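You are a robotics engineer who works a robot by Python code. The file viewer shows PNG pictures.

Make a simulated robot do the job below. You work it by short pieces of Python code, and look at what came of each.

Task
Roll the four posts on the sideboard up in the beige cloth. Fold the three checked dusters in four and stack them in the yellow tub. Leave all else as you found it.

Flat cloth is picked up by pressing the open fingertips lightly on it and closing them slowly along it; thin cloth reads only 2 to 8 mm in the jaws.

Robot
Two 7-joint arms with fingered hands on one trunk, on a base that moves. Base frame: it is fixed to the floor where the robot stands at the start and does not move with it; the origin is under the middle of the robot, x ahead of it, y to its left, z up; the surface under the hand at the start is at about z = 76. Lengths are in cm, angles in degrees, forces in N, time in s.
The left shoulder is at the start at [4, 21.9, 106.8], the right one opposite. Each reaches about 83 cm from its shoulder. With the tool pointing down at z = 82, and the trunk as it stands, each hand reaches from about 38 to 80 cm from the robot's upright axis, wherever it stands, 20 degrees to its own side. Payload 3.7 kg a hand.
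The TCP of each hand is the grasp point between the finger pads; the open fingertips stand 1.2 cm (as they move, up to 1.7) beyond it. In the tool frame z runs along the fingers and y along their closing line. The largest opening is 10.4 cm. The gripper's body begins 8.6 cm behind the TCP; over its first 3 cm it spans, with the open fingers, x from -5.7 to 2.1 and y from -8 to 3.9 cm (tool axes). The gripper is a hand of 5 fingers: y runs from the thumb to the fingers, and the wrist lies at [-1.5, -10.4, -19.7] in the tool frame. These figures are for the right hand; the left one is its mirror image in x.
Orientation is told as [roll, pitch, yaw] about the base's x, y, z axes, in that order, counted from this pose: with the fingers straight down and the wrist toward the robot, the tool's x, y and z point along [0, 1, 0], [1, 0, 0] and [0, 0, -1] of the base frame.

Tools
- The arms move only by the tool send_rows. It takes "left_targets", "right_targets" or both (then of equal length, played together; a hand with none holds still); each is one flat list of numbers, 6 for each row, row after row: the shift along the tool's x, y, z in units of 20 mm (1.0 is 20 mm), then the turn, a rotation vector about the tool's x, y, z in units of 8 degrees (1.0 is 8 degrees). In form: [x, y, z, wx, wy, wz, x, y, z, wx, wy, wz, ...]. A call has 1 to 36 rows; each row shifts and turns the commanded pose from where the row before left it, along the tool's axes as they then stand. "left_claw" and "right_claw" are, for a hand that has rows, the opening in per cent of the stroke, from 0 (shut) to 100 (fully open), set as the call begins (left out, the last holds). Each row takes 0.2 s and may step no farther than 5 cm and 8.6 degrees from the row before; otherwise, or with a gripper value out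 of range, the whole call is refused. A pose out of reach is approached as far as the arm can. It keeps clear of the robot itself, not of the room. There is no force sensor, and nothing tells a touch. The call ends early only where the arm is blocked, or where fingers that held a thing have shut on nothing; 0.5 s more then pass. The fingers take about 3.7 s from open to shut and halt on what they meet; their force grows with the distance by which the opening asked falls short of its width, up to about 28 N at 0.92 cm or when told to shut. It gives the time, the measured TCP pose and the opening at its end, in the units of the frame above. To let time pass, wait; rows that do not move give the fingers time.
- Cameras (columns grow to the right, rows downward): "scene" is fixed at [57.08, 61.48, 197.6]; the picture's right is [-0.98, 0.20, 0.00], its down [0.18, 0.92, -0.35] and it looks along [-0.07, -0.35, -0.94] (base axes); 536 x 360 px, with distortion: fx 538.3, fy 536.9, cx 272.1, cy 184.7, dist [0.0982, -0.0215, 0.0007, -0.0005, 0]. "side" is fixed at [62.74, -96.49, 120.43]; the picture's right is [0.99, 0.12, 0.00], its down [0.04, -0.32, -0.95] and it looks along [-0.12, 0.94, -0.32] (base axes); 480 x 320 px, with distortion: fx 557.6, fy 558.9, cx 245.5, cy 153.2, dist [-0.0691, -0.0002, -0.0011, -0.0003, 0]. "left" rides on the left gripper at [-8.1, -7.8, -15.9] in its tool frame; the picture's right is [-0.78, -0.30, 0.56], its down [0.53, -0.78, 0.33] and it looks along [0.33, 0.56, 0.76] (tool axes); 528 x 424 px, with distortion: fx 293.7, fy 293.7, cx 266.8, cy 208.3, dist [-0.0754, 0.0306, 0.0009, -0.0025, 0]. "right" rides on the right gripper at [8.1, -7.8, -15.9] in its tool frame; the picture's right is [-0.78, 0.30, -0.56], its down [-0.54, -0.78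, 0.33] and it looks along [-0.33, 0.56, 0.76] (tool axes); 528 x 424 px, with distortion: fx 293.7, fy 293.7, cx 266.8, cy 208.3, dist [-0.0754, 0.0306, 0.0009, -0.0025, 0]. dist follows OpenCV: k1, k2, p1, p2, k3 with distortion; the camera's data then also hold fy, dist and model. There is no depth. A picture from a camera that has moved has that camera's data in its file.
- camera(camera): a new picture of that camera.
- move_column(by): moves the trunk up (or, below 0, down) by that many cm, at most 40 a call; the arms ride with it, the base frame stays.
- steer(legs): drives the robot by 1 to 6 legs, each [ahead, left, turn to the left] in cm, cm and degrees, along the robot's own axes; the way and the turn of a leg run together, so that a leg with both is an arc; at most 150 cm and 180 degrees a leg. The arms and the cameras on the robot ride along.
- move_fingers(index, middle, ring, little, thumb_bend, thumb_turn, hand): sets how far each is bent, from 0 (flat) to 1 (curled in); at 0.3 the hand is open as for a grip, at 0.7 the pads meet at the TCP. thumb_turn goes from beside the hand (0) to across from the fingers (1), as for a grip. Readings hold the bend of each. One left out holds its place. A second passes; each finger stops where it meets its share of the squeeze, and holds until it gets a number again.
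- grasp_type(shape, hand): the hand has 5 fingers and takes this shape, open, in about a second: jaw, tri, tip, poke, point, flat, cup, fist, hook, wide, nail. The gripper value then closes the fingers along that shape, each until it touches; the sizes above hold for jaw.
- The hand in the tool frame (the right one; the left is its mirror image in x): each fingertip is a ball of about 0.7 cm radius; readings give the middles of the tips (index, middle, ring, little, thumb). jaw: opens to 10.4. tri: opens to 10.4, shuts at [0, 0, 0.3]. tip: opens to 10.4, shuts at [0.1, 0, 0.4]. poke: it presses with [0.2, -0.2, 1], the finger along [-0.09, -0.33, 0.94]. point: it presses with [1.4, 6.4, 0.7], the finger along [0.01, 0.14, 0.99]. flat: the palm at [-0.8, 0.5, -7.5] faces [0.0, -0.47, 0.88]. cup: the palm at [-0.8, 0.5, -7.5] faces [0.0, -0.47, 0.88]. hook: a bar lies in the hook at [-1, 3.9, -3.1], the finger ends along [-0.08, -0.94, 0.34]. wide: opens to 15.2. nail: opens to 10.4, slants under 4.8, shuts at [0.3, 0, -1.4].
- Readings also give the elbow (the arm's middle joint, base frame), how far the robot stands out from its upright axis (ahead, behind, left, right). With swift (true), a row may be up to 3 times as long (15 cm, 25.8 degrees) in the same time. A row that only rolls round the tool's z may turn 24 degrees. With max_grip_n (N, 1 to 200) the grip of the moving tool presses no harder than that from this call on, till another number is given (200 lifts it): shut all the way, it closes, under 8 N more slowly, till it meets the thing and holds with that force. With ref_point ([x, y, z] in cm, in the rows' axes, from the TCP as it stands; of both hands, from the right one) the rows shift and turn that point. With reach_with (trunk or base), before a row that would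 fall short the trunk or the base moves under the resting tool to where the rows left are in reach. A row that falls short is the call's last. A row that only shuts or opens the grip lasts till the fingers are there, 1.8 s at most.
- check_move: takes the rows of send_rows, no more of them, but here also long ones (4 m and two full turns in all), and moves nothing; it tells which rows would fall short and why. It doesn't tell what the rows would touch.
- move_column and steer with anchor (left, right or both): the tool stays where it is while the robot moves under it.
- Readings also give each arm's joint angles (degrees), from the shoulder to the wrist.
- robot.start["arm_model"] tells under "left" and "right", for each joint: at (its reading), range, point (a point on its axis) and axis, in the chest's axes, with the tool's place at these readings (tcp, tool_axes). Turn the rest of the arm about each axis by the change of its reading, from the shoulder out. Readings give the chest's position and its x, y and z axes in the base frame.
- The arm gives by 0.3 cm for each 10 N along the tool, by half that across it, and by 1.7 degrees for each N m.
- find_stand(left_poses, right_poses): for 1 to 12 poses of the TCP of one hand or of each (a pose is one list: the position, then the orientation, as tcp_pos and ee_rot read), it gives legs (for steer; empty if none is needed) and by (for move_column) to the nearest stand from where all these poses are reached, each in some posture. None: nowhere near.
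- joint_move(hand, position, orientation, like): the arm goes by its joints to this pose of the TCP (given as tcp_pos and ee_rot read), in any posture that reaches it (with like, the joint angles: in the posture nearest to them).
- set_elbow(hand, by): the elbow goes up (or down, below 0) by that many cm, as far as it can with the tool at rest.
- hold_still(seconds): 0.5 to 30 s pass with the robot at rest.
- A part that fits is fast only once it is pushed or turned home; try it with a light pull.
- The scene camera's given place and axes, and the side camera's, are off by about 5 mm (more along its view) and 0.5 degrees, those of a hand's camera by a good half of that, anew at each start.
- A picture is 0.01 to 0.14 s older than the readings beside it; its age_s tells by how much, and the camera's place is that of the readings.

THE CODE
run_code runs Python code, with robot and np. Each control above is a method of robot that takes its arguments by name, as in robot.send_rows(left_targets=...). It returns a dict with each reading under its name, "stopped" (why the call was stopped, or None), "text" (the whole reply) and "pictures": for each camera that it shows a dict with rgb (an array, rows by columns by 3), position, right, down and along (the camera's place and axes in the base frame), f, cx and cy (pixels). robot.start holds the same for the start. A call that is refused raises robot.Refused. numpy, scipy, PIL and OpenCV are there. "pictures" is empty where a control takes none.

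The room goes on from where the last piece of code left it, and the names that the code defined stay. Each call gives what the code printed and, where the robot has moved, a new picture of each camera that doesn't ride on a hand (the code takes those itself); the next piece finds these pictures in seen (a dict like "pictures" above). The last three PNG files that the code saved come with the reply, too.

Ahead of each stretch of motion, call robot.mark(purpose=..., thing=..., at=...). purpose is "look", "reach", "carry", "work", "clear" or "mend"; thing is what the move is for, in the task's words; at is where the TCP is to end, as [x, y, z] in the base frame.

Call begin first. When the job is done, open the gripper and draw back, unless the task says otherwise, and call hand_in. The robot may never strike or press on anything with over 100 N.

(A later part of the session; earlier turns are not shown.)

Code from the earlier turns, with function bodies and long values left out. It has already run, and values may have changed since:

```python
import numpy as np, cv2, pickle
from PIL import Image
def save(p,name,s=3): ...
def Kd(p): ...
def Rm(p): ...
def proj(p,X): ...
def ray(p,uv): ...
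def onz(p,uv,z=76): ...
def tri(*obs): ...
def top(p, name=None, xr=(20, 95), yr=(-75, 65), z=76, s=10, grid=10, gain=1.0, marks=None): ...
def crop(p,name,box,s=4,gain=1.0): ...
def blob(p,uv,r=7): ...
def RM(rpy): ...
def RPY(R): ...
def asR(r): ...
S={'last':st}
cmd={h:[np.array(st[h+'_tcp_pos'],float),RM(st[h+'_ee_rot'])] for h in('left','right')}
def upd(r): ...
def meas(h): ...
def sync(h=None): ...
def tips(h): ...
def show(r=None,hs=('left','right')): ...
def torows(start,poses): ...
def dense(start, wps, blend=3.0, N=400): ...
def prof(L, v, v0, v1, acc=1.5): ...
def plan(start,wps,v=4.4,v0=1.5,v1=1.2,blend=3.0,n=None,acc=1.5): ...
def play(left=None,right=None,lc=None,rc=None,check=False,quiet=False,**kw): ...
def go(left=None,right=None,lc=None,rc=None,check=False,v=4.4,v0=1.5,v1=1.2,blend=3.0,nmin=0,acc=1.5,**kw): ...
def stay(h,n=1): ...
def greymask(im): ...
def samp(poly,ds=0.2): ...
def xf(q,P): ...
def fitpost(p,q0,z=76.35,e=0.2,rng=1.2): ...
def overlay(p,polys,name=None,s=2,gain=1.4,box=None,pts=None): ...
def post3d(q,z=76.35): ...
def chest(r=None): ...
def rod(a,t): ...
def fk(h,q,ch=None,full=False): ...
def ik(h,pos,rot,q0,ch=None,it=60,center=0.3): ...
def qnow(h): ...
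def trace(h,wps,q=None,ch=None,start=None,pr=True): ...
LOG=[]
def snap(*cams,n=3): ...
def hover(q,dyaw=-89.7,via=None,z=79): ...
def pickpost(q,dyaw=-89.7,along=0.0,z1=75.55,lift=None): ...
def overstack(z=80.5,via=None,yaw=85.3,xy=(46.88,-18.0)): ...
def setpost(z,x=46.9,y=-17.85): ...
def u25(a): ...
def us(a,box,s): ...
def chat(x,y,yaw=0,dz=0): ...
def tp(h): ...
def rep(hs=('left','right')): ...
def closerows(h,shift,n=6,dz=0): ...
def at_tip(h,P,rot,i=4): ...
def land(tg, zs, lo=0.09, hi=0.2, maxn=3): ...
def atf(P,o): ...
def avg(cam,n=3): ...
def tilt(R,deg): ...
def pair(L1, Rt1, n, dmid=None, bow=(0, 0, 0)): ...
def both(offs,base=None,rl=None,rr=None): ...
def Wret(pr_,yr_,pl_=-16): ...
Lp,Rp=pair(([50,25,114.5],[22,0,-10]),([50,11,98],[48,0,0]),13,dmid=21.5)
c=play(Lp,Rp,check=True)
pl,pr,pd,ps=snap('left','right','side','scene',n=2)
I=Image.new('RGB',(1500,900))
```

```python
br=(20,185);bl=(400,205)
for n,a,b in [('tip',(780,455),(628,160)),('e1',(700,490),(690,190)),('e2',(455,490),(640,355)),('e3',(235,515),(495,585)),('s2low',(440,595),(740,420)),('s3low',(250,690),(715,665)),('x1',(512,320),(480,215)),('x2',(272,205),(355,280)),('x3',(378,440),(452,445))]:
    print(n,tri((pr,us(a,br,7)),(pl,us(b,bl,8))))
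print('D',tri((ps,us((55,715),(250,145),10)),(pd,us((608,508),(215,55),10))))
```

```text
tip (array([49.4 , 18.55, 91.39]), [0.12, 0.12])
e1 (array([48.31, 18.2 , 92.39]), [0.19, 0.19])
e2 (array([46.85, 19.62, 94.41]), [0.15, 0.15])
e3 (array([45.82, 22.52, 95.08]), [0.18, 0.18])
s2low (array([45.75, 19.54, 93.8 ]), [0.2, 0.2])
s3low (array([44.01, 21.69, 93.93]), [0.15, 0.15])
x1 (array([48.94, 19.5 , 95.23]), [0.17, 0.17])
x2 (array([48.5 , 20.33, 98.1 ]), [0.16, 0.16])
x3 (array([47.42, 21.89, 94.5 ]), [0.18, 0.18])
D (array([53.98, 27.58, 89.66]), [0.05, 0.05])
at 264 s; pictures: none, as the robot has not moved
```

```python
def frame(z,y):
    z=np.array(z,float); z/=np.linalg.norm(z); y=np.array(y,float); y-=z*(y@z); y/=np.linalg.norm(y); return np.array([np.cross(y,z),y,z]).T
G=np.array([48.55,19.2,92.0])
for z,y in [((-0.3,0.93,-0.15),(-0.35,-0.2,-0.9)),((-0.1,0.99,-0.05),(-0.2,0,-0.98)),((-0.4,0.9,0.0),(-0.45,-0.2,-0.87))]:
    Rr=frame(z,y); print(RPY(Rr).round())
    W=[(G-Rr[:,2]*5,Rr),(G,Rr)]; trace('right',W); c=go(right=W,check=True)
```

```text
[ -69.   65. -143.]
right [50.1 14.5 92.8] [ -69.   65. -143.] q [ 90.  18. -91.  55. -42.  92. -61.] err 0.0 elb [ 33. -16. 106.] wr [ 58.  -2. 106.]
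right [48.6 19.2 92. ] [ -69.   65. -143.] q [ 88.  15. -90.  60. -43.  86. -56.] err 0.0 elb [ 33. -14. 106.] wr [ 57.   3. 105.]
every row is in reach
right fingertips at the last pose, as now bent (base frame): [[48.4, 18.9, 89.5], [46.8, 18.5, 90.2], [48.2, 13.4, 94.5], [47.4, 12.5, 95.2], [49.3, 19.9, 94.3]]
[ -76.   78. -160.]
right [49.1 14.2 92.3] [ -76.   78. -160.] q [ 79.  32. -77.  81. -55.  72. -53.] err 0.0 elb [ 29. -23. 102.] wr [ 52.  -5. 104.]
right [48.6 19.2 92. ] [ -76.   78. -160.] q [ 79.  26. -78.  81. -57.  68. -48.] err 0.0 elb [ 30. -20. 101.] wr [ 51.   0. 104.]
every row is in reach
right fingertips at the last pose, as now bent (base frame): [[48.9, 19.3, 89.5], [47.1, 19.1, 89.9], [46.8, 13.3, 93.5], [45.7, 12.5, 93.9], [49.0, 19.4, 94.5]]
[ -90.   60. -156.]
right [50.6 14.6 92. ] [ -90.   60. -156.] q [ 86.   6. -93.  31. -34. 108. -72.] err 0.0 elb [ 34. -10. 104.] wr [ 62.  -2. 102.]
right [48.6 19.2 92. ] [ -90.   60. -156.] q [ 86.   7. -92.  42. -34.  99. -66.] err 0.0 elb [ 34. -10. 104.] wr [ 60.   3. 102.]
every row is in reach
right fingertips at the last pose, as now bent (base frame): [[48.0, 19.2, 89.5], [46.6, 18.6, 90.4], [49.1, 13.2, 93.9], [48.5, 12.2, 94.6], [49.5, 19.8, 94.2]]
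at 267 s; pictures: scene, side
```

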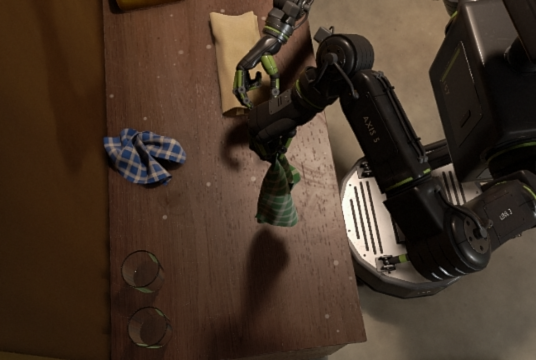

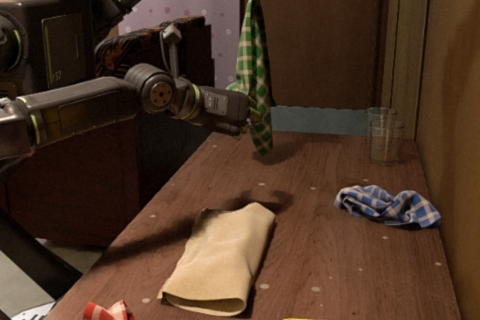

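```python
Rr=frame((-0.3,0.94,-0.08),(-0.45,-0.2,-0.87))
robot.mark(purpose='reach',thing='green duster',at=[48.5,19.2,91.6])
go(right=[(G-Rr[:,2]*5.3+Rr[:,1]*0.6,Rr)],rc=22,v=4.2,v1=0.8)
pl,pr,pd,ps=snap('left','right','side','scene',n=1)
overlay(pr,[],'r.png',4.5,1.7,box=(110,160,340,380),pts=tp('right')); overlay(pl,[],'l.png',7,1.4,box=(400,170,528,320),pts=tp('right')); print(tips('right')[[0,1,4]].round(2))
```

```text
t 271.0 stopped None base [0.24, 16.29, -4.3] chest z 106.54
  right [49.92, 13.88, 91.94] [-80.8, 60.4, -154.3] gap 2.33 err [ 0.03 -0.16  0.03] q [79.5, 16.5, -72.5, 52.1, -52.6, 101.1, -55.0] elb [32.52, -15.33, 101.51]
[[49.65 14.07 89.9 ]
 [48.18 13.65 90.87]
 [50.75 14.62 93.68]]
at 272 s; pictures: scene, side, r.png, l.png
```

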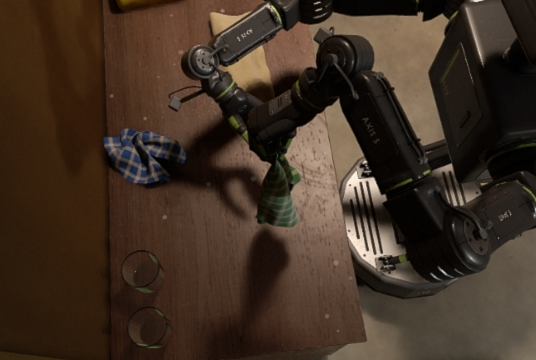

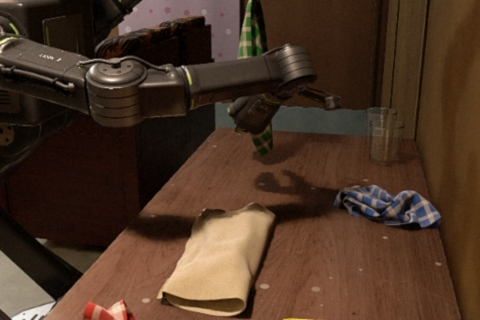

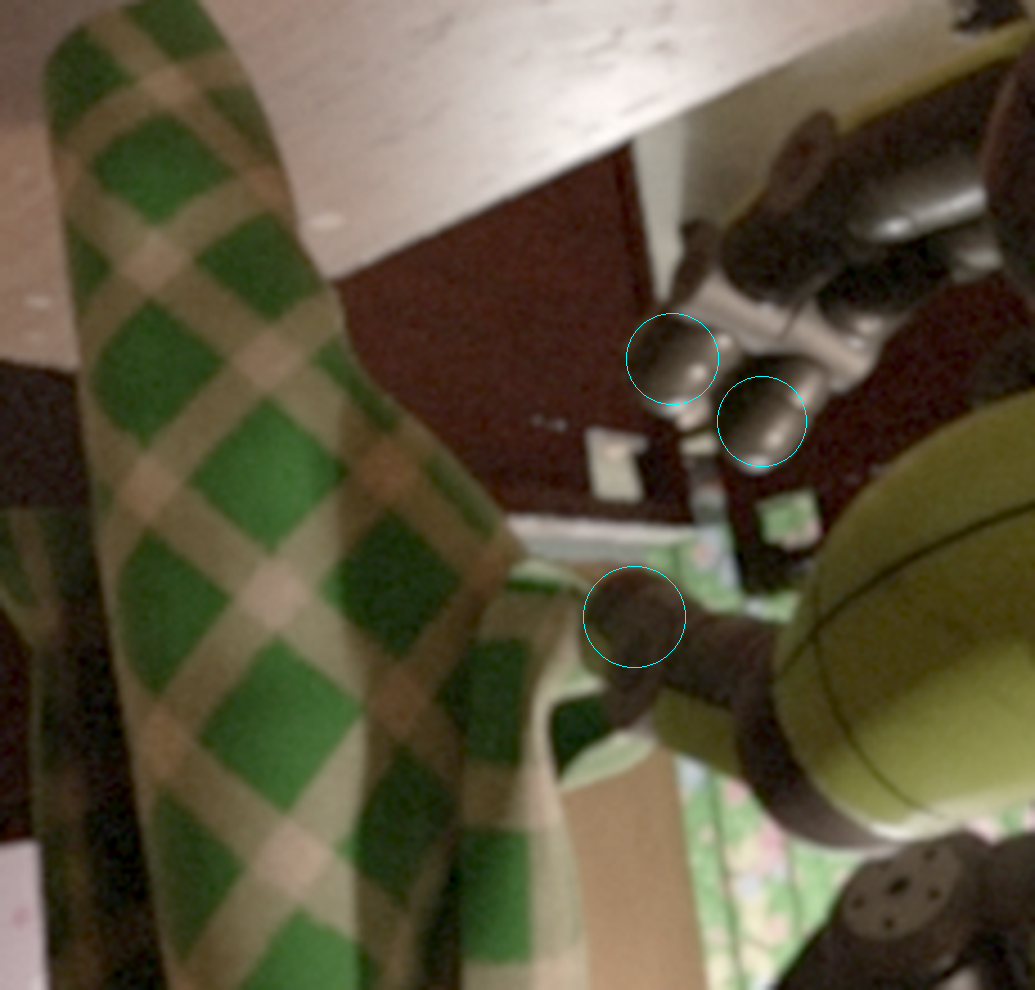

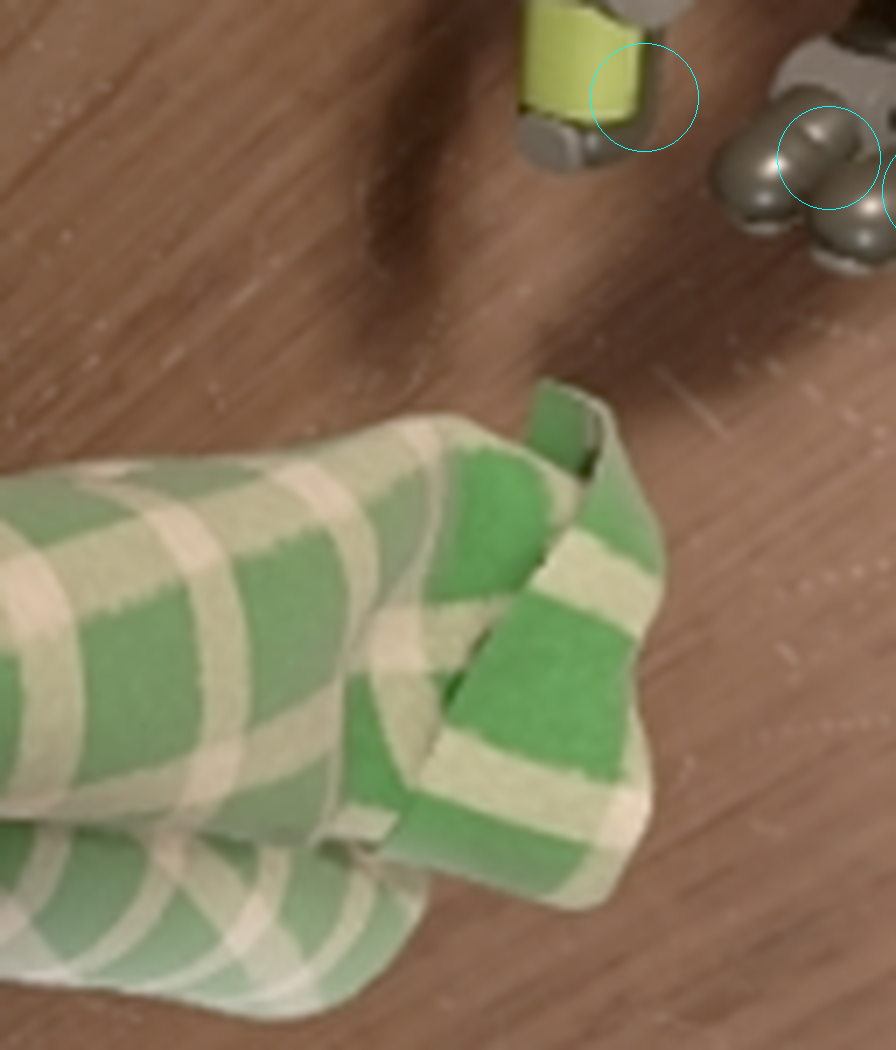

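```python
pro=[p for c,p,_ in LOG if c=='right'][-2]
off=np.array([63,-22])/7
K={}
for n,a,b in [('tip',(780,455),(628,160)),('e1',(700,490),(690,190)),('e2',(455,490),(640,355)),('x1',(512,320),(480,215)),('x2',(272,205),(355,280))]:
    K[n],e=tri((pro,us(a,br,7)),(pl,us(b,bl,8)+off)); print(n,K[n],e,((proj(pr,K[n])-(110,160)+.5)*4.5).round())
b3=(110,160)
print('x1',tri((pro,us((512,320),br,7)),(pr,us((545,800),b3,4.5))))
print('e2',tri((pro,us((455,490),br,7)),(pr,us((600,745),b3,4.5))))
overlay(pr,[],'r.png',9,1.9,box=(200,260,290,360),pts=list(K.values()))
```

```text
tip [49.   17.74 91.92] [0.01, 0.01] [549. 548.]
e1 [47.96 17.45 92.86] [0.09, 0.09] [612. 601.]
e2 [46.57 18.87 94.8 ] [0.06, 0.06] [621. 728.]
x1 [48.59 18.73 95.61] [0.07, 0.07] [552. 787.]
x2 [48.18 19.6  98.37] [0.06, 0.06] [553. 969.]
x1 (array([48.58, 18.84, 95.68]), [0.13, 0.13])
e2 (array([46.64, 19.2 , 94.85]), [0.21, 0.21])
at 272 s; pictures: r.png
```

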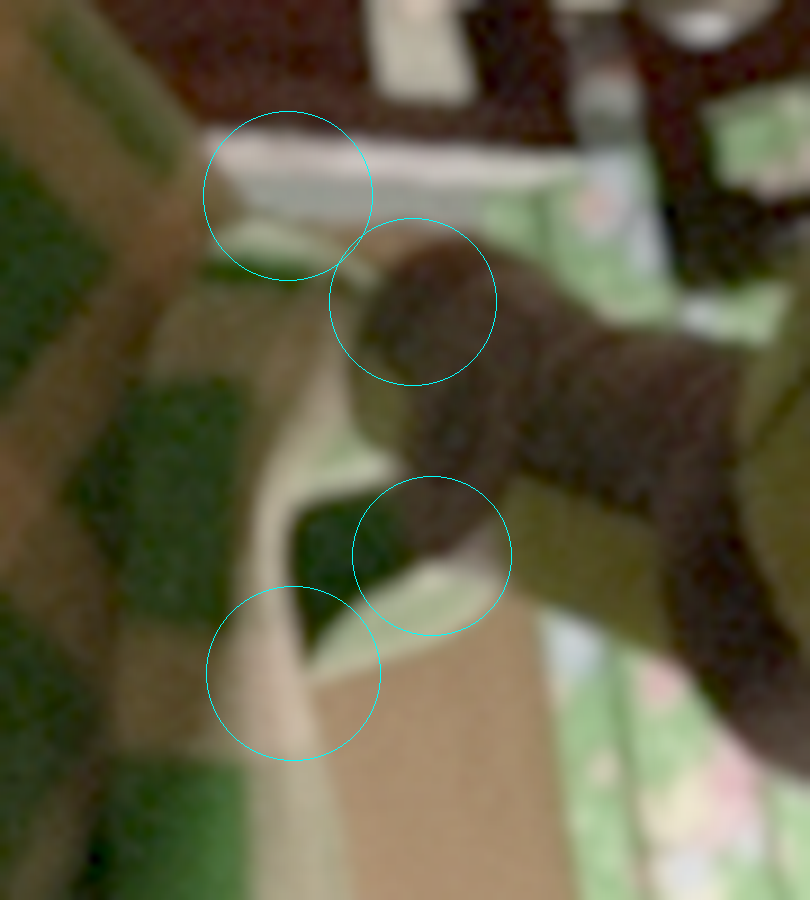

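```python
Rr=frame((-0.33,0.89,0.30),(-0.42,0.12,-0.89))
TH=np.array([48.45,18.3,93.25]); t=np.array(S['last']['right_fingertips'][4])
P1=TH-Rr@t
W=[(P1-Rr[:,2]*1.8+[0,-0.5,0.9],Rr),(P1,Rr)]
trace('right',W); c=go(right=W,check=True)
if 'every row' in c['text']:
    go(right=W,v=1.6,v0=0.8,v1=0.4,blend=1,acc=0.6)
    pl,pr=snap('left','right',n=1)
    overlay(pr,[],'r.png',6,1.8,box=(190,210,340,370),pts=tp('right')); overlay(pl,[],'l.png',7,1.4,box=(400,170,528,320)); print(tips('right')[[0,1,4]].round(2))
```

```text
right [48.3 16.2 91.7] [-132.   63.  162.] q [ 75.  18. -82.  53. -30.  92. -76.] err 0.0 elb [ 32. -16.  99.] wr [58. -4. 96.]
right [47.7 18.3 91.3] [-132.   63.  162.] q [ 75.  17. -83.  54. -30.  89. -75.] err 0.0 elb [ 32. -16.  99.] wr [57. -1. 95.]
every row is in reach
right fingertips at the last pose, as now bent (base frame): [[47.4, 19.0, 89.6], [46.0, 18.3, 90.2], [47.7, 11.9, 91.2], [46.9, 10.8, 91.5], [48.4, 18.1, 93.3]]
t 278.9 stopped None base [0.24, 16.29, -4.3] chest z 106.54
  right [47.62, 18.06, 91.45] [-132.0, 62.9, 161.9] gap 2.33 err [-0.04 -0.24  0.1 ] q [67.2, 15.4, -64.6, 55.1, -45.6, 94.1, -68.5] elb [30.98, -14.69, 95.38]
[[47.36 19.04 89.66]
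 [45.89 18.23 90.34]
 [48.42 18.06 93.35]]
at 279 s; pictures: scene, side, r.png, l.png
```

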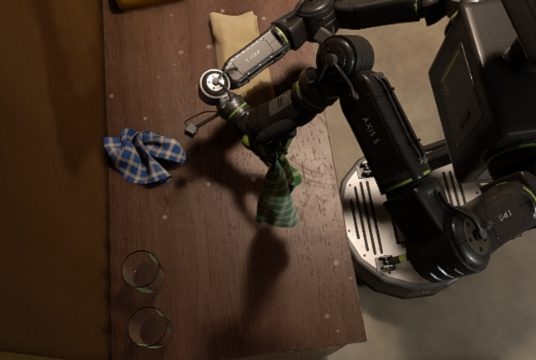

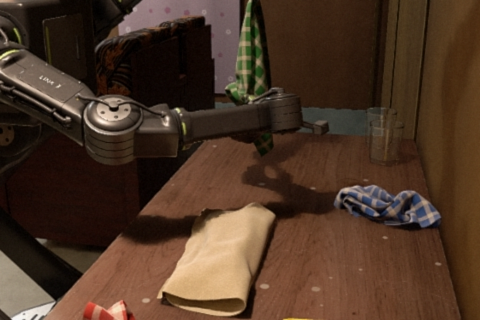

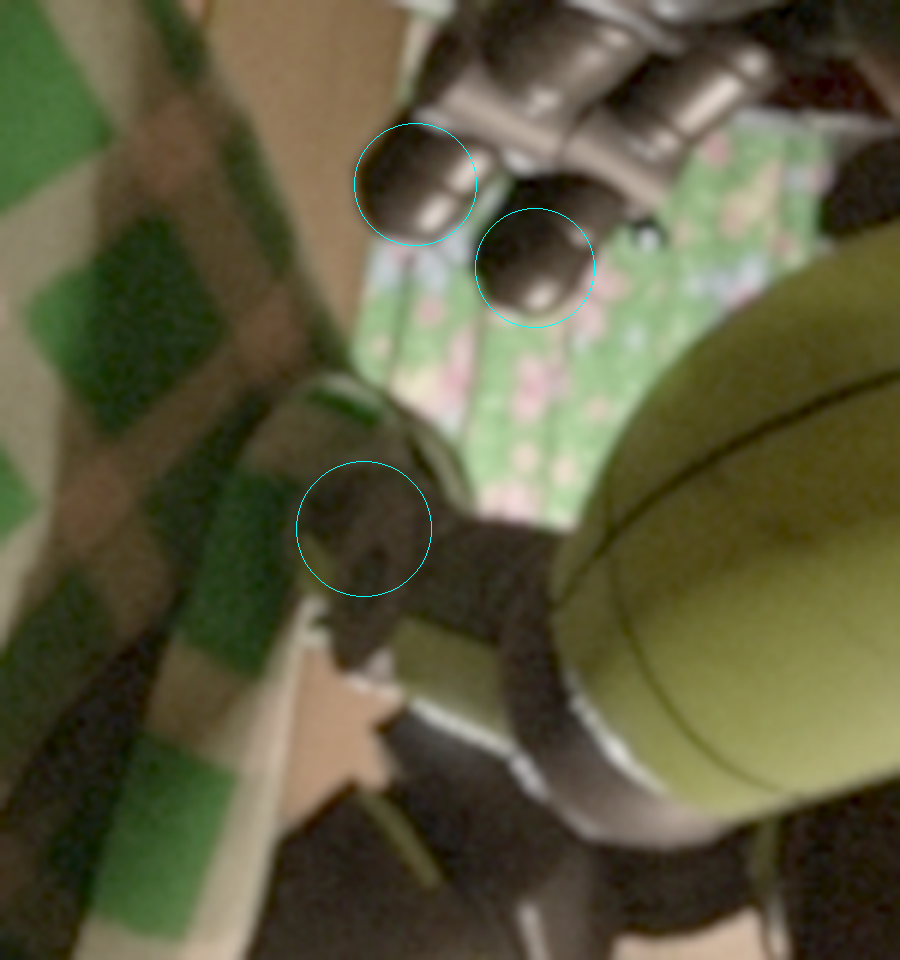

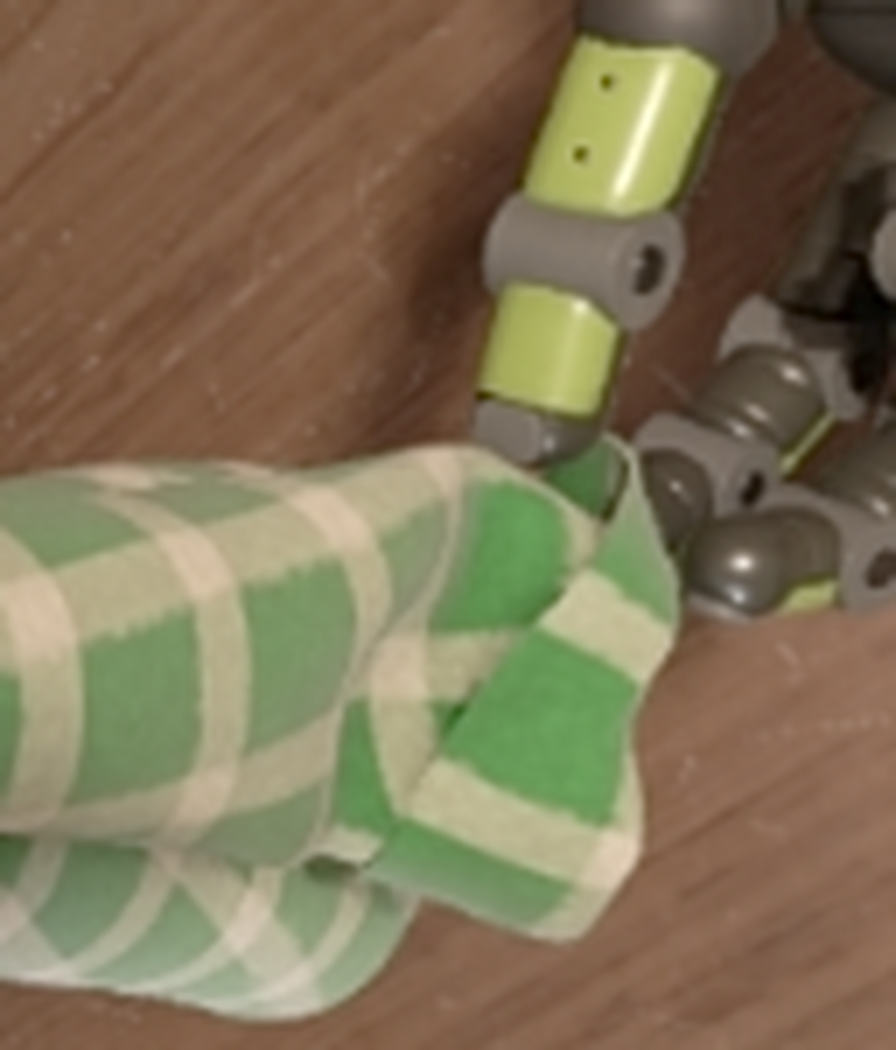

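```python
p=cmd['right'][0].copy()
rows=[(p+np.array([-0.4,0.45,0])*min(1,(i+1)/2)-Rr[:,1]*0.8*min(1,(i+1)/4),Rr) for i in range(7)]
play(right=rows,rc=0,max_grip_n=15); rep(['right'])
pl,pr=snap('left','right',n=1)
overlay(pr,[],'r.png',6,1.8,box=(190,210,340,370),pts=tp('right')); overlay(pl,[],'l.png',7,1.4,box=(400,170,528,320)); print(tips('right')[[0,1,4]].round(2))
```

```text
t 284.7 stopped None base [0.24, 16.29, -4.3] chest z 106.54
  right [47.55, 18.38, 92.14] [-132.0, 62.9, 161.9] gap 0.0 err [-0.05 -0.26  0.08] q [67.7, 15.4, -64.4, 56.0, -45.4, 93.7, -67.4] elb [31.09, -14.69, 95.61]
    right tips [[0.76, 0.07, 0.35], [-0.7, 0.18, 0.54], [0.02, -0.59, 0.41]] world z [91.93 92.38 92.78]
[[48.04 19.03 91.93]
 [46.71 18.59 92.38]
 [47.68 18.67 92.78]]
at 285 s; pictures: scene, side, r.png, l.png
```

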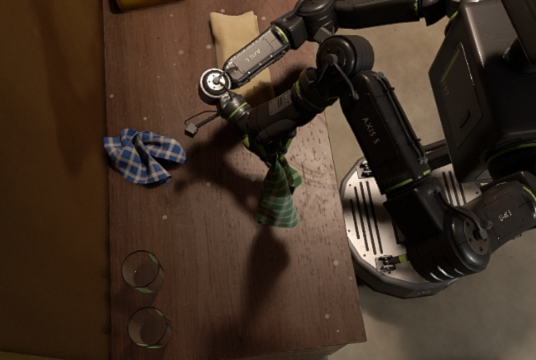

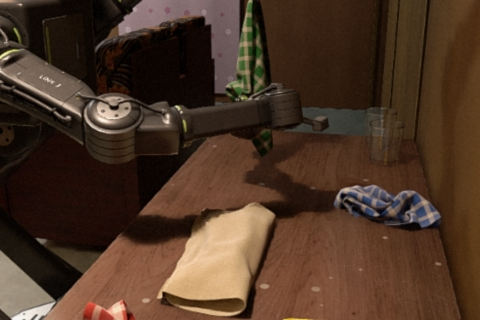

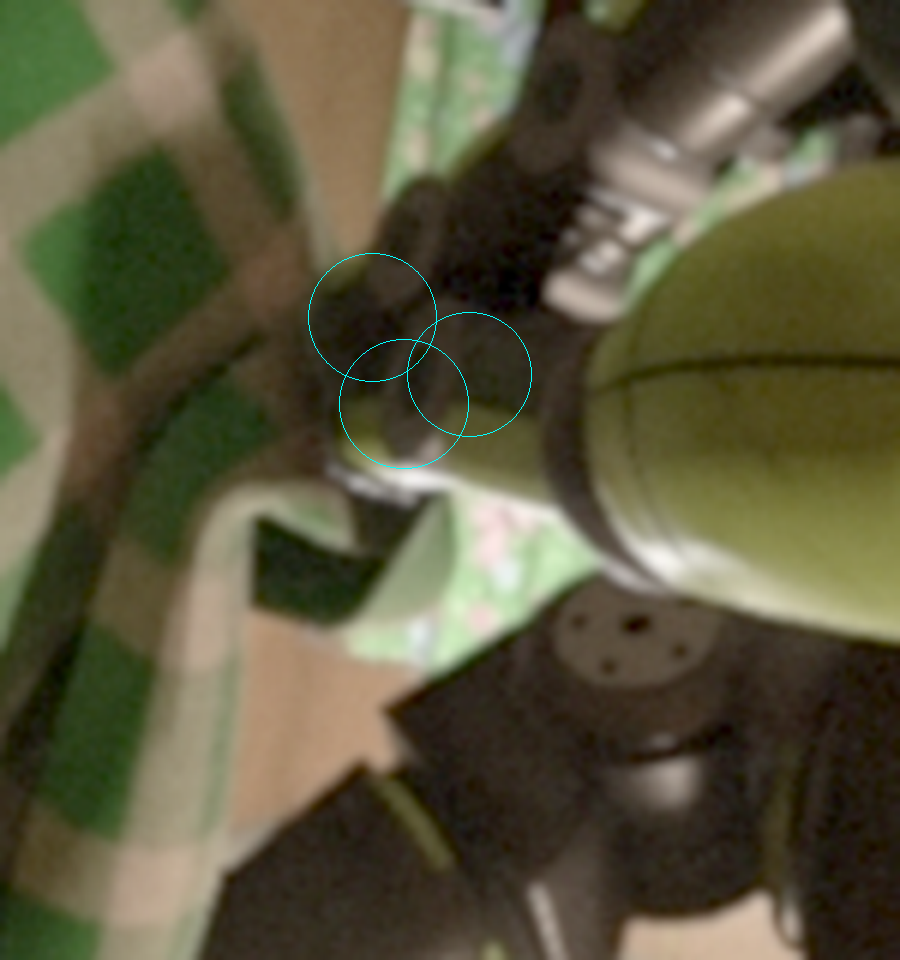

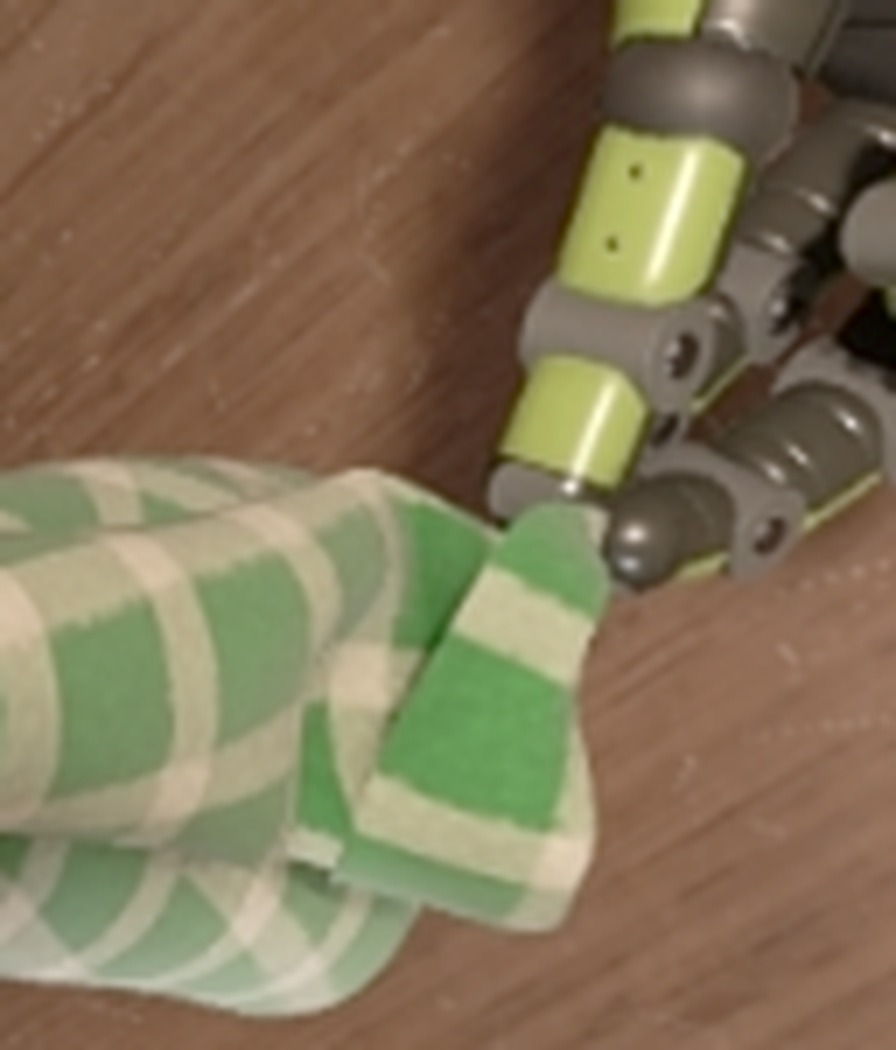

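```python
robot.mark(purpose='work',thing='green duster',at=[42.2,7.9,105.5])
Lp,Rp=pair(([44.0,31.7,105.5],[-12,0,-10]),([42.2,7.9,105.5],[55,0,3]),22,dmid=21.5,bow=(0,0,1.0))
c=play(Lp,Rp,check=True)
if 'every row' in c['text']:
    play(Lp+[Lp[-1]]*2,Rp+[Rp[-1]]*2)
    pl,pr,pd,ps=snap('left','right','side','scene',n=1); overlay(pl,[],'l.png',2,1.3,pts=tp('left')); overlay(pr,[],'r.png',2,1.3,pts=tp('right')); crop(pd,'s.png',(120,0,360,220),4,1.3); rep()
```

```text
every row is in reach
left fingertips at the last pose, as now bent (base frame): [[43.9, 30.7, 105.3], [44.1, 32.4, 104.9], [44.1, 35.6, 111.4], [44.3, 36.8, 111.7], [42.9, 31.8, 105.1]]
right fingertips at the last pose, as now bent (base frame): [[42.2, 8.4, 106.1], [42.4, 7.7, 104.7], [41.9, 1.0, 107.1], [41.9, -0.1, 106.6], [41.7, 8.0, 105.3]]
t 290.4 stopped None base [0.24, 16.29, -4.3] chest z 106.73
  left [43.94, 31.82, 105.49] [-11.9, -0.1, -9.9] gap 0.0 err [-0.06  0.12 -0.01] q [113.8, 62.4, -80.0, 121.2, 90.7, -80.9, 60.6] elb [23.08, 63.91, 113.7]
  right [42.23, 7.65, 105.54] [55.2, 0.0, 2.9] gap 0.0 err [ 0.03 -0.25  0.04] q [74.6, 56.4, -52.1, 125.7, -96.9, 53.8, -97.6] elb [19.1, -32.69, 103.0]
    left tips [[-0.87, 0.07, 0.36], [0.8, -0.08, 0.36], [0.08, -1.0, 0.4]] world z [105.32 104.97 105.08]
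    right tips [[0.83, 0.04, 0.4], [-0.65, 0.05, 0.52], [0.02, -0.59, 0.41]] world z [105.99 104.71 105.32]
at 291 s; pictures: scene, side, l.png, r.png, s.png
```

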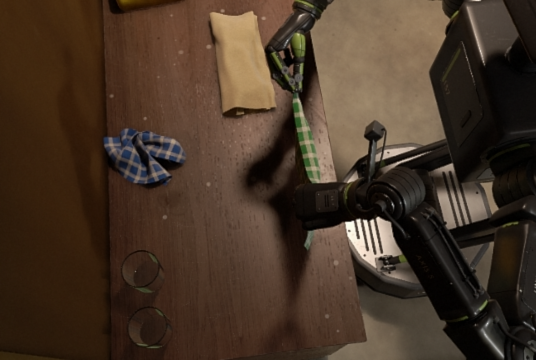

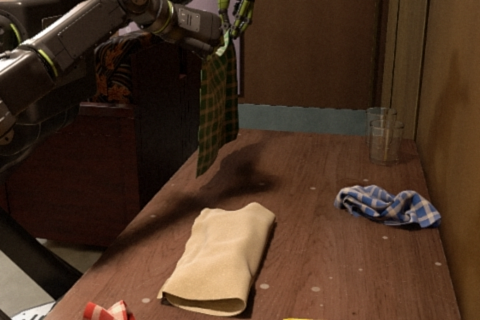

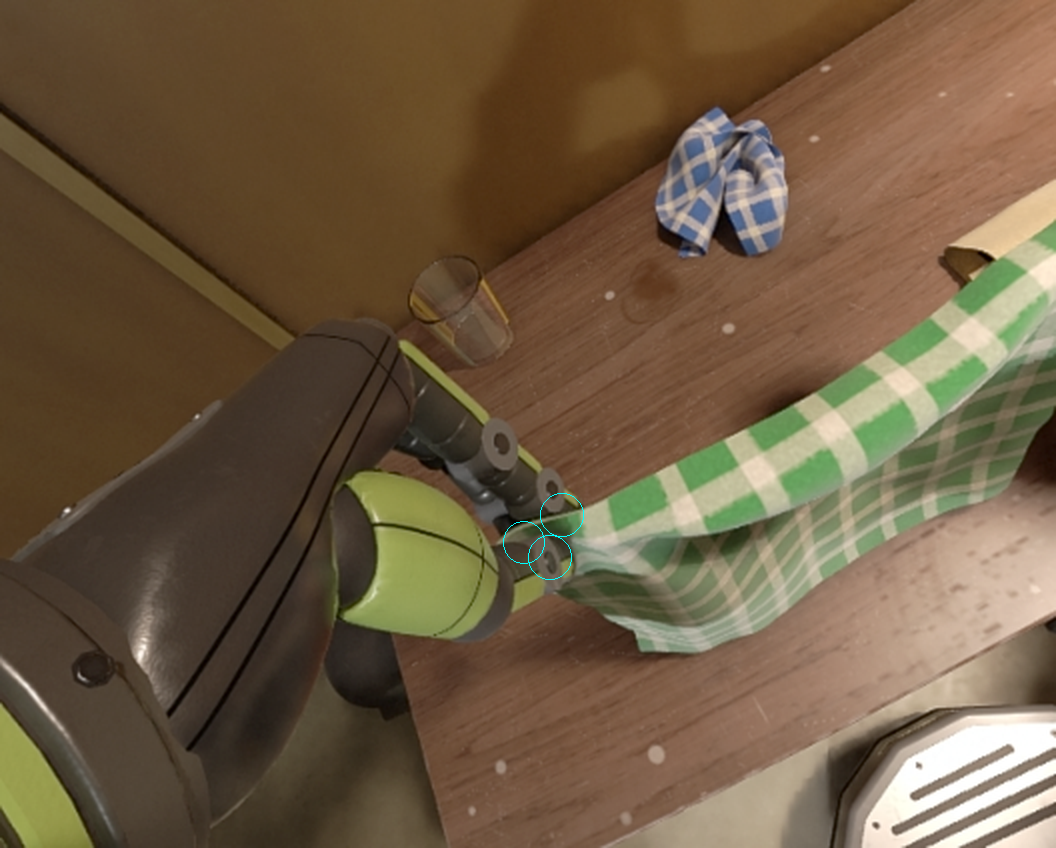

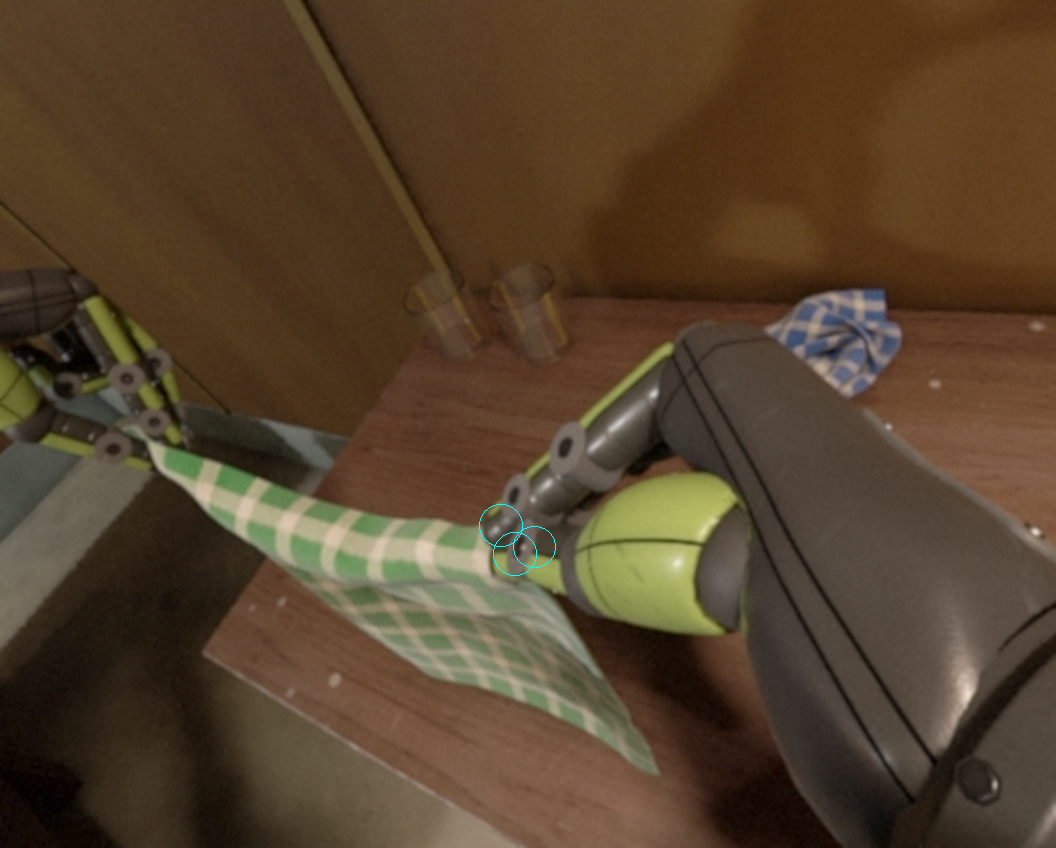

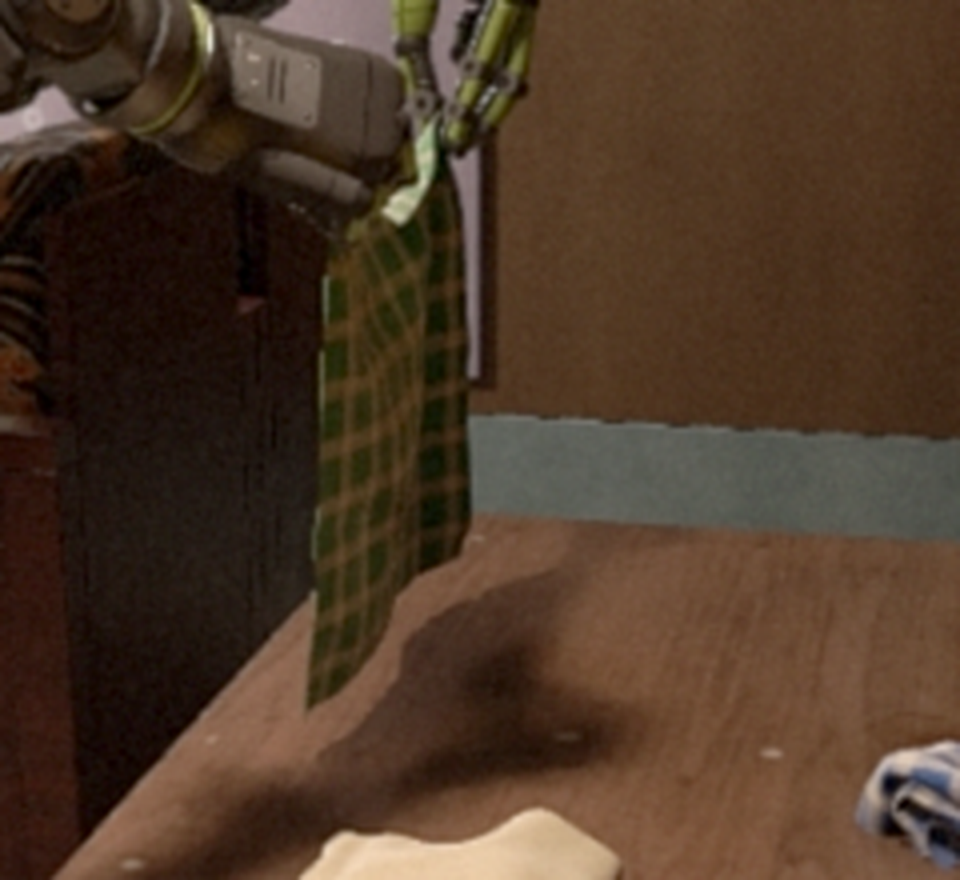

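```python
robot.mark(purpose='work',thing='green duster',at=[42,7.9,90.2])
B1={h:cmd[h][0].copy() for h in('left','right')}
Wa=both([(15.5,104.0)],B1); Wb=both([(15.2,102.0),(10,98.4),(5,94.4),(0,90.2)],B1)
Wb['right']=[(p,[r,0,3]) for (p,_),r in zip(Wb['right'],(55,52,49,46))]
c=go(**{h:Wa[h]+Wb[h] for h in Wa},check=True)
if 'every row' in c['text']:
    go(**Wa,v=2.2,v0=0.7,v1=0.5,acc=0.5)
    go(**Wb,v=2.0,v0=0.8,v1=0.8,blend=2,acc=0.6)
    pl,pr,pd,ps=snap('left','right','side','scene',n=2); overlay(pl,[],'l.png',2,1.3,pts=tp('left')); overlay(pr,[],'r.png',2,1.3,pts=tp('right')); top(ps,'t.png',xr=(32,70),yr=(-5,45),z=76.3,s=20,grid=5,gain=1.4)
```

```text
every row is in reach
left fingertips at the last pose, as now bent (base frame): [[44.0, 30.8, 90.0], [44.1, 32.4, 89.6], [44.2, 35.6, 96.1], [44.4, 36.8, 96.4], [43.0, 31.8, 89.8]]
right fingertips at the last pose, as now bent (base frame): [[42.3, 8.5, 90.6], [42.3, 7.5, 89.4], [42.2, 1.2, 93.1], [42.0, 0.0, 92.5], [41.7, 7.9, 90.0]]
t 293.9 stopped None base [0.24, 16.29, -4.3] chest z 106.55
  left [59.34, 30.61, 104.04] [-11.9, 0.0, -10.0] gap 0.0 err [-0.12  0.05  0.04] q [107.8, 45.9, -85.4, 87.9, 87.0, -71.9, 42.9] elb [30.0, 57.5, 113.91]
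  right [57.69, 6.51, 104.02] [55.1, 0.0, 2.7] gap 0.0 err [ 0.03 -0.25  0.02] q [76.3, 39.2, -54.5, 89.7, -90.8, 54.2, -124.2] elb [26.21, -26.51, 101.69]
t 297.7 stopped None base [0.24, 16.29, -4.3] chest z 106.49
  left [44.01, 31.7, 90.19] [-11.9, -0.2, -9.9] gap 0.0 err [ 0.01  0.   -0.01] q [96.8, 67.9, -91.6, 131.9, 66.6, -64.5, 68.7] elb [21.88, 65.4, 108.09]
  right [42.16, 7.71, 90.28] [46.3, 0.2, 3.0] gap 0.0 err [-0.04 -0.19  0.08] q [58.5, 56.8, -61.3, 128.6, -119.2, 47.2, -99.6] elb [17.11, -32.59, 97.5]
at 298 s; pictures: scene, side, l.png, r.png, t.png
```

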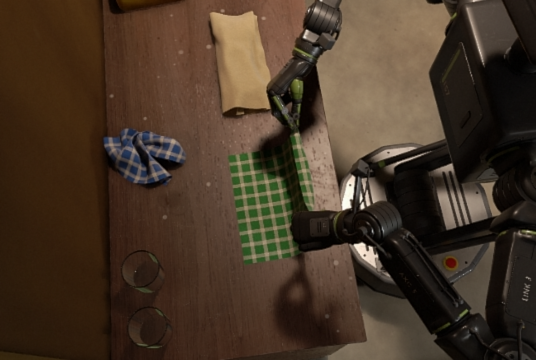

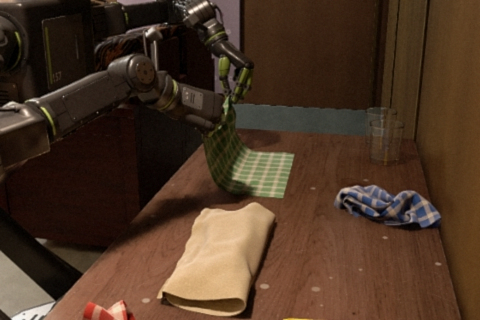

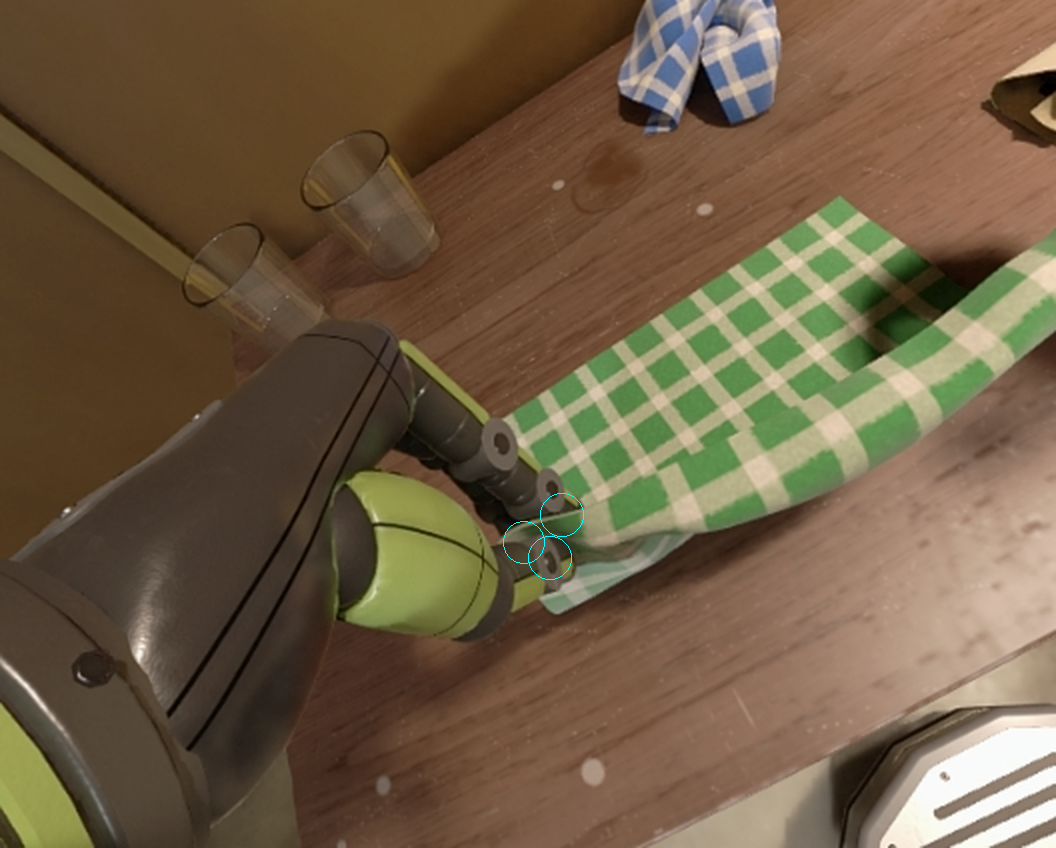

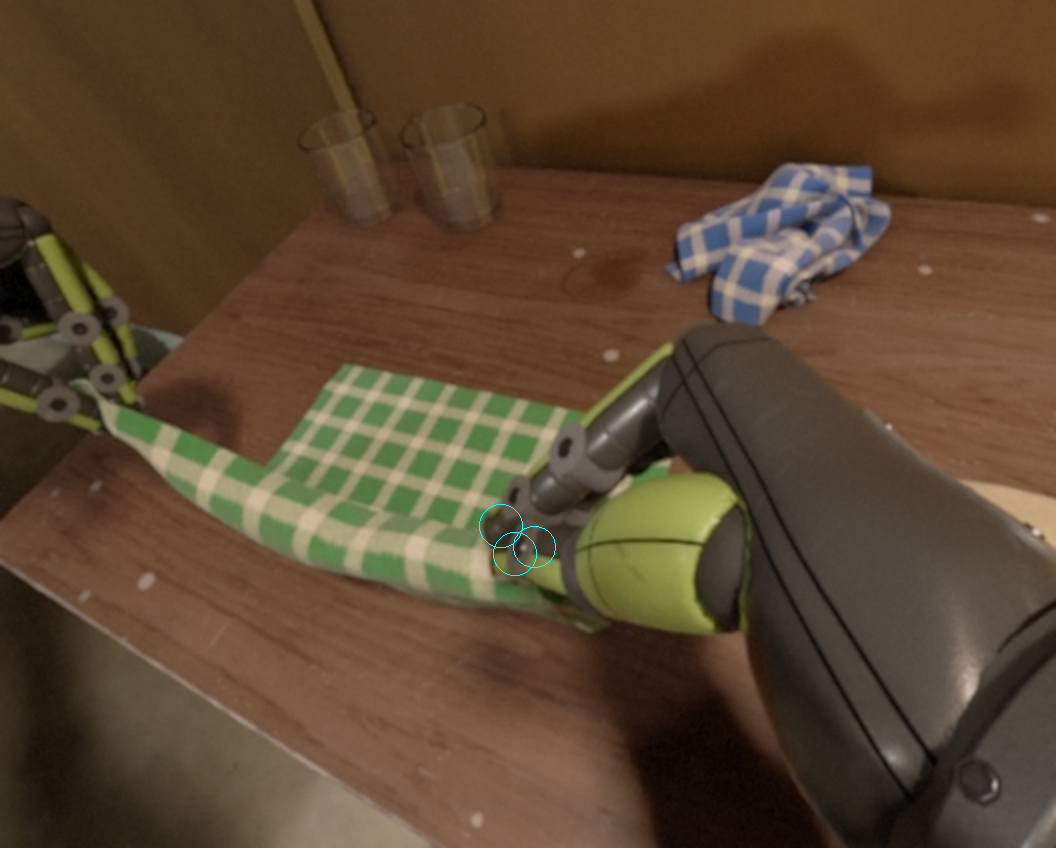

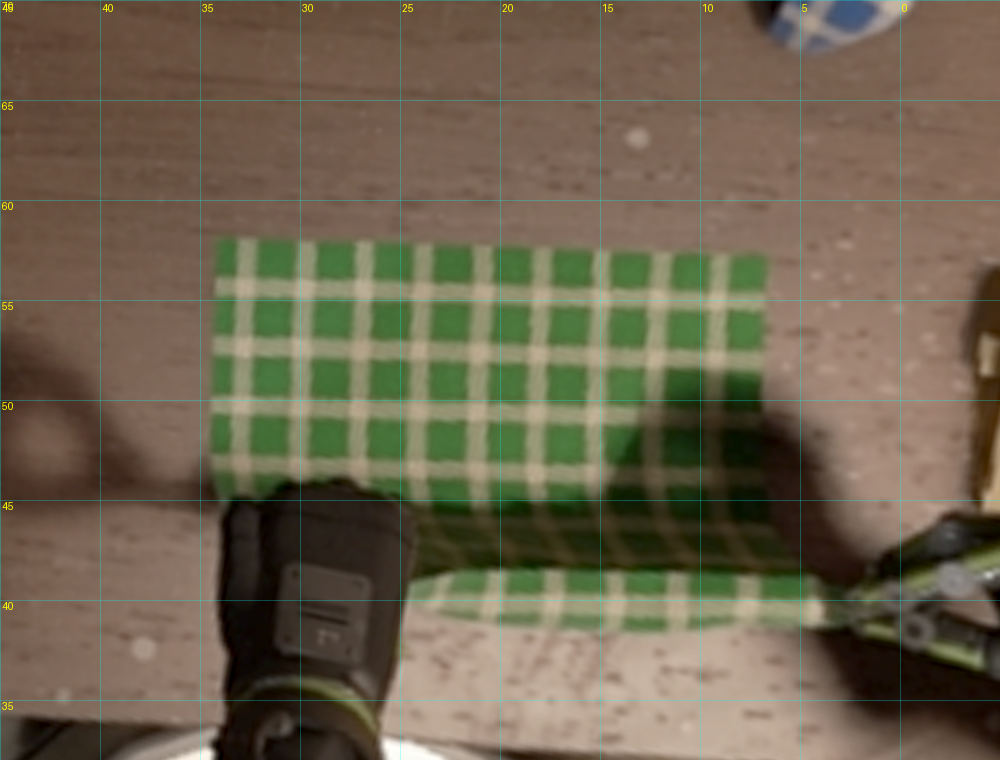

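```python
FL=np.array([56.9,32.5,0]); FR=np.array([55.8,8.1,0])
robot.mark(purpose='work',thing='green duster',at=[55.8,8.1,78.6])
prof_=[(-8.0,85.5,.35),(-4.3,81.9,.65),(-1.8,79.6,.9),(0,78.5,1)]
W=dict(left=[(FL+[d,0,z],[-12,16*k,-10]) for d,z,k in prof_],right=[(FR+[d,0,z+0.1],[46-8*k,16*k,3]) for d,z,k in prof_])
c=go(**W,check=True)
if 'every row' in c['text']:
    go(**W,v=2.0,v0=0.8,v1=0.6,blend=2,acc=0.6)
    pl,pr,pd,ps=snap('left','right','side','scene',n=2); overlay(pl,[],'l.png',2,1.3,pts=tp('left')); overlay(pr,[],'r.png',2,1.3,pts=tp('right')); top(ps,'t.png',xr=(32,70),yr=(-5,45),z=76.6,s=20,grid=5,gain=1.4)
```

```text
every row is in reach
left fingertips at the last pose, as now bent (base frame): [[56.8, 31.5, 78.3], [56.9, 33.2, 78.0], [58.7, 36.1, 84.4], [59.0, 37.3, 84.6], [55.9, 32.6, 78.5]]
right fingertips at the last pose, as now bent (base frame): [[55.9, 8.8, 78.8], [55.7, 7.7, 77.8], [56.7, 1.9, 82.3], [56.5, 0.7, 81.9], [55.2, 8.1, 78.5]]
t 300.6 stopped None base [0.24, 16.29, -4.3] chest z 106.58
  left [56.97, 32.48, 78.5] [-11.8, 15.8, -10.1] gap 0.0 err [ 0.07 -0.02 -0.  ] q [86.9, 46.2, -97.9, 86.1, 83.3, -56.5, 41.9] elb [31.0, 57.58, 105.09]
  right [55.75, 7.94, 78.66] [38.1, 15.8, 3.1] gap 0.0 err [-0.05 -0.16  0.06] q [65.0, 32.9, -70.8, 81.7, -100.9, 53.0, -128.3] elb [26.7, -23.3, 95.59]
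at 302 s; pictures: scene, side, l.png, r.png, t.png
```

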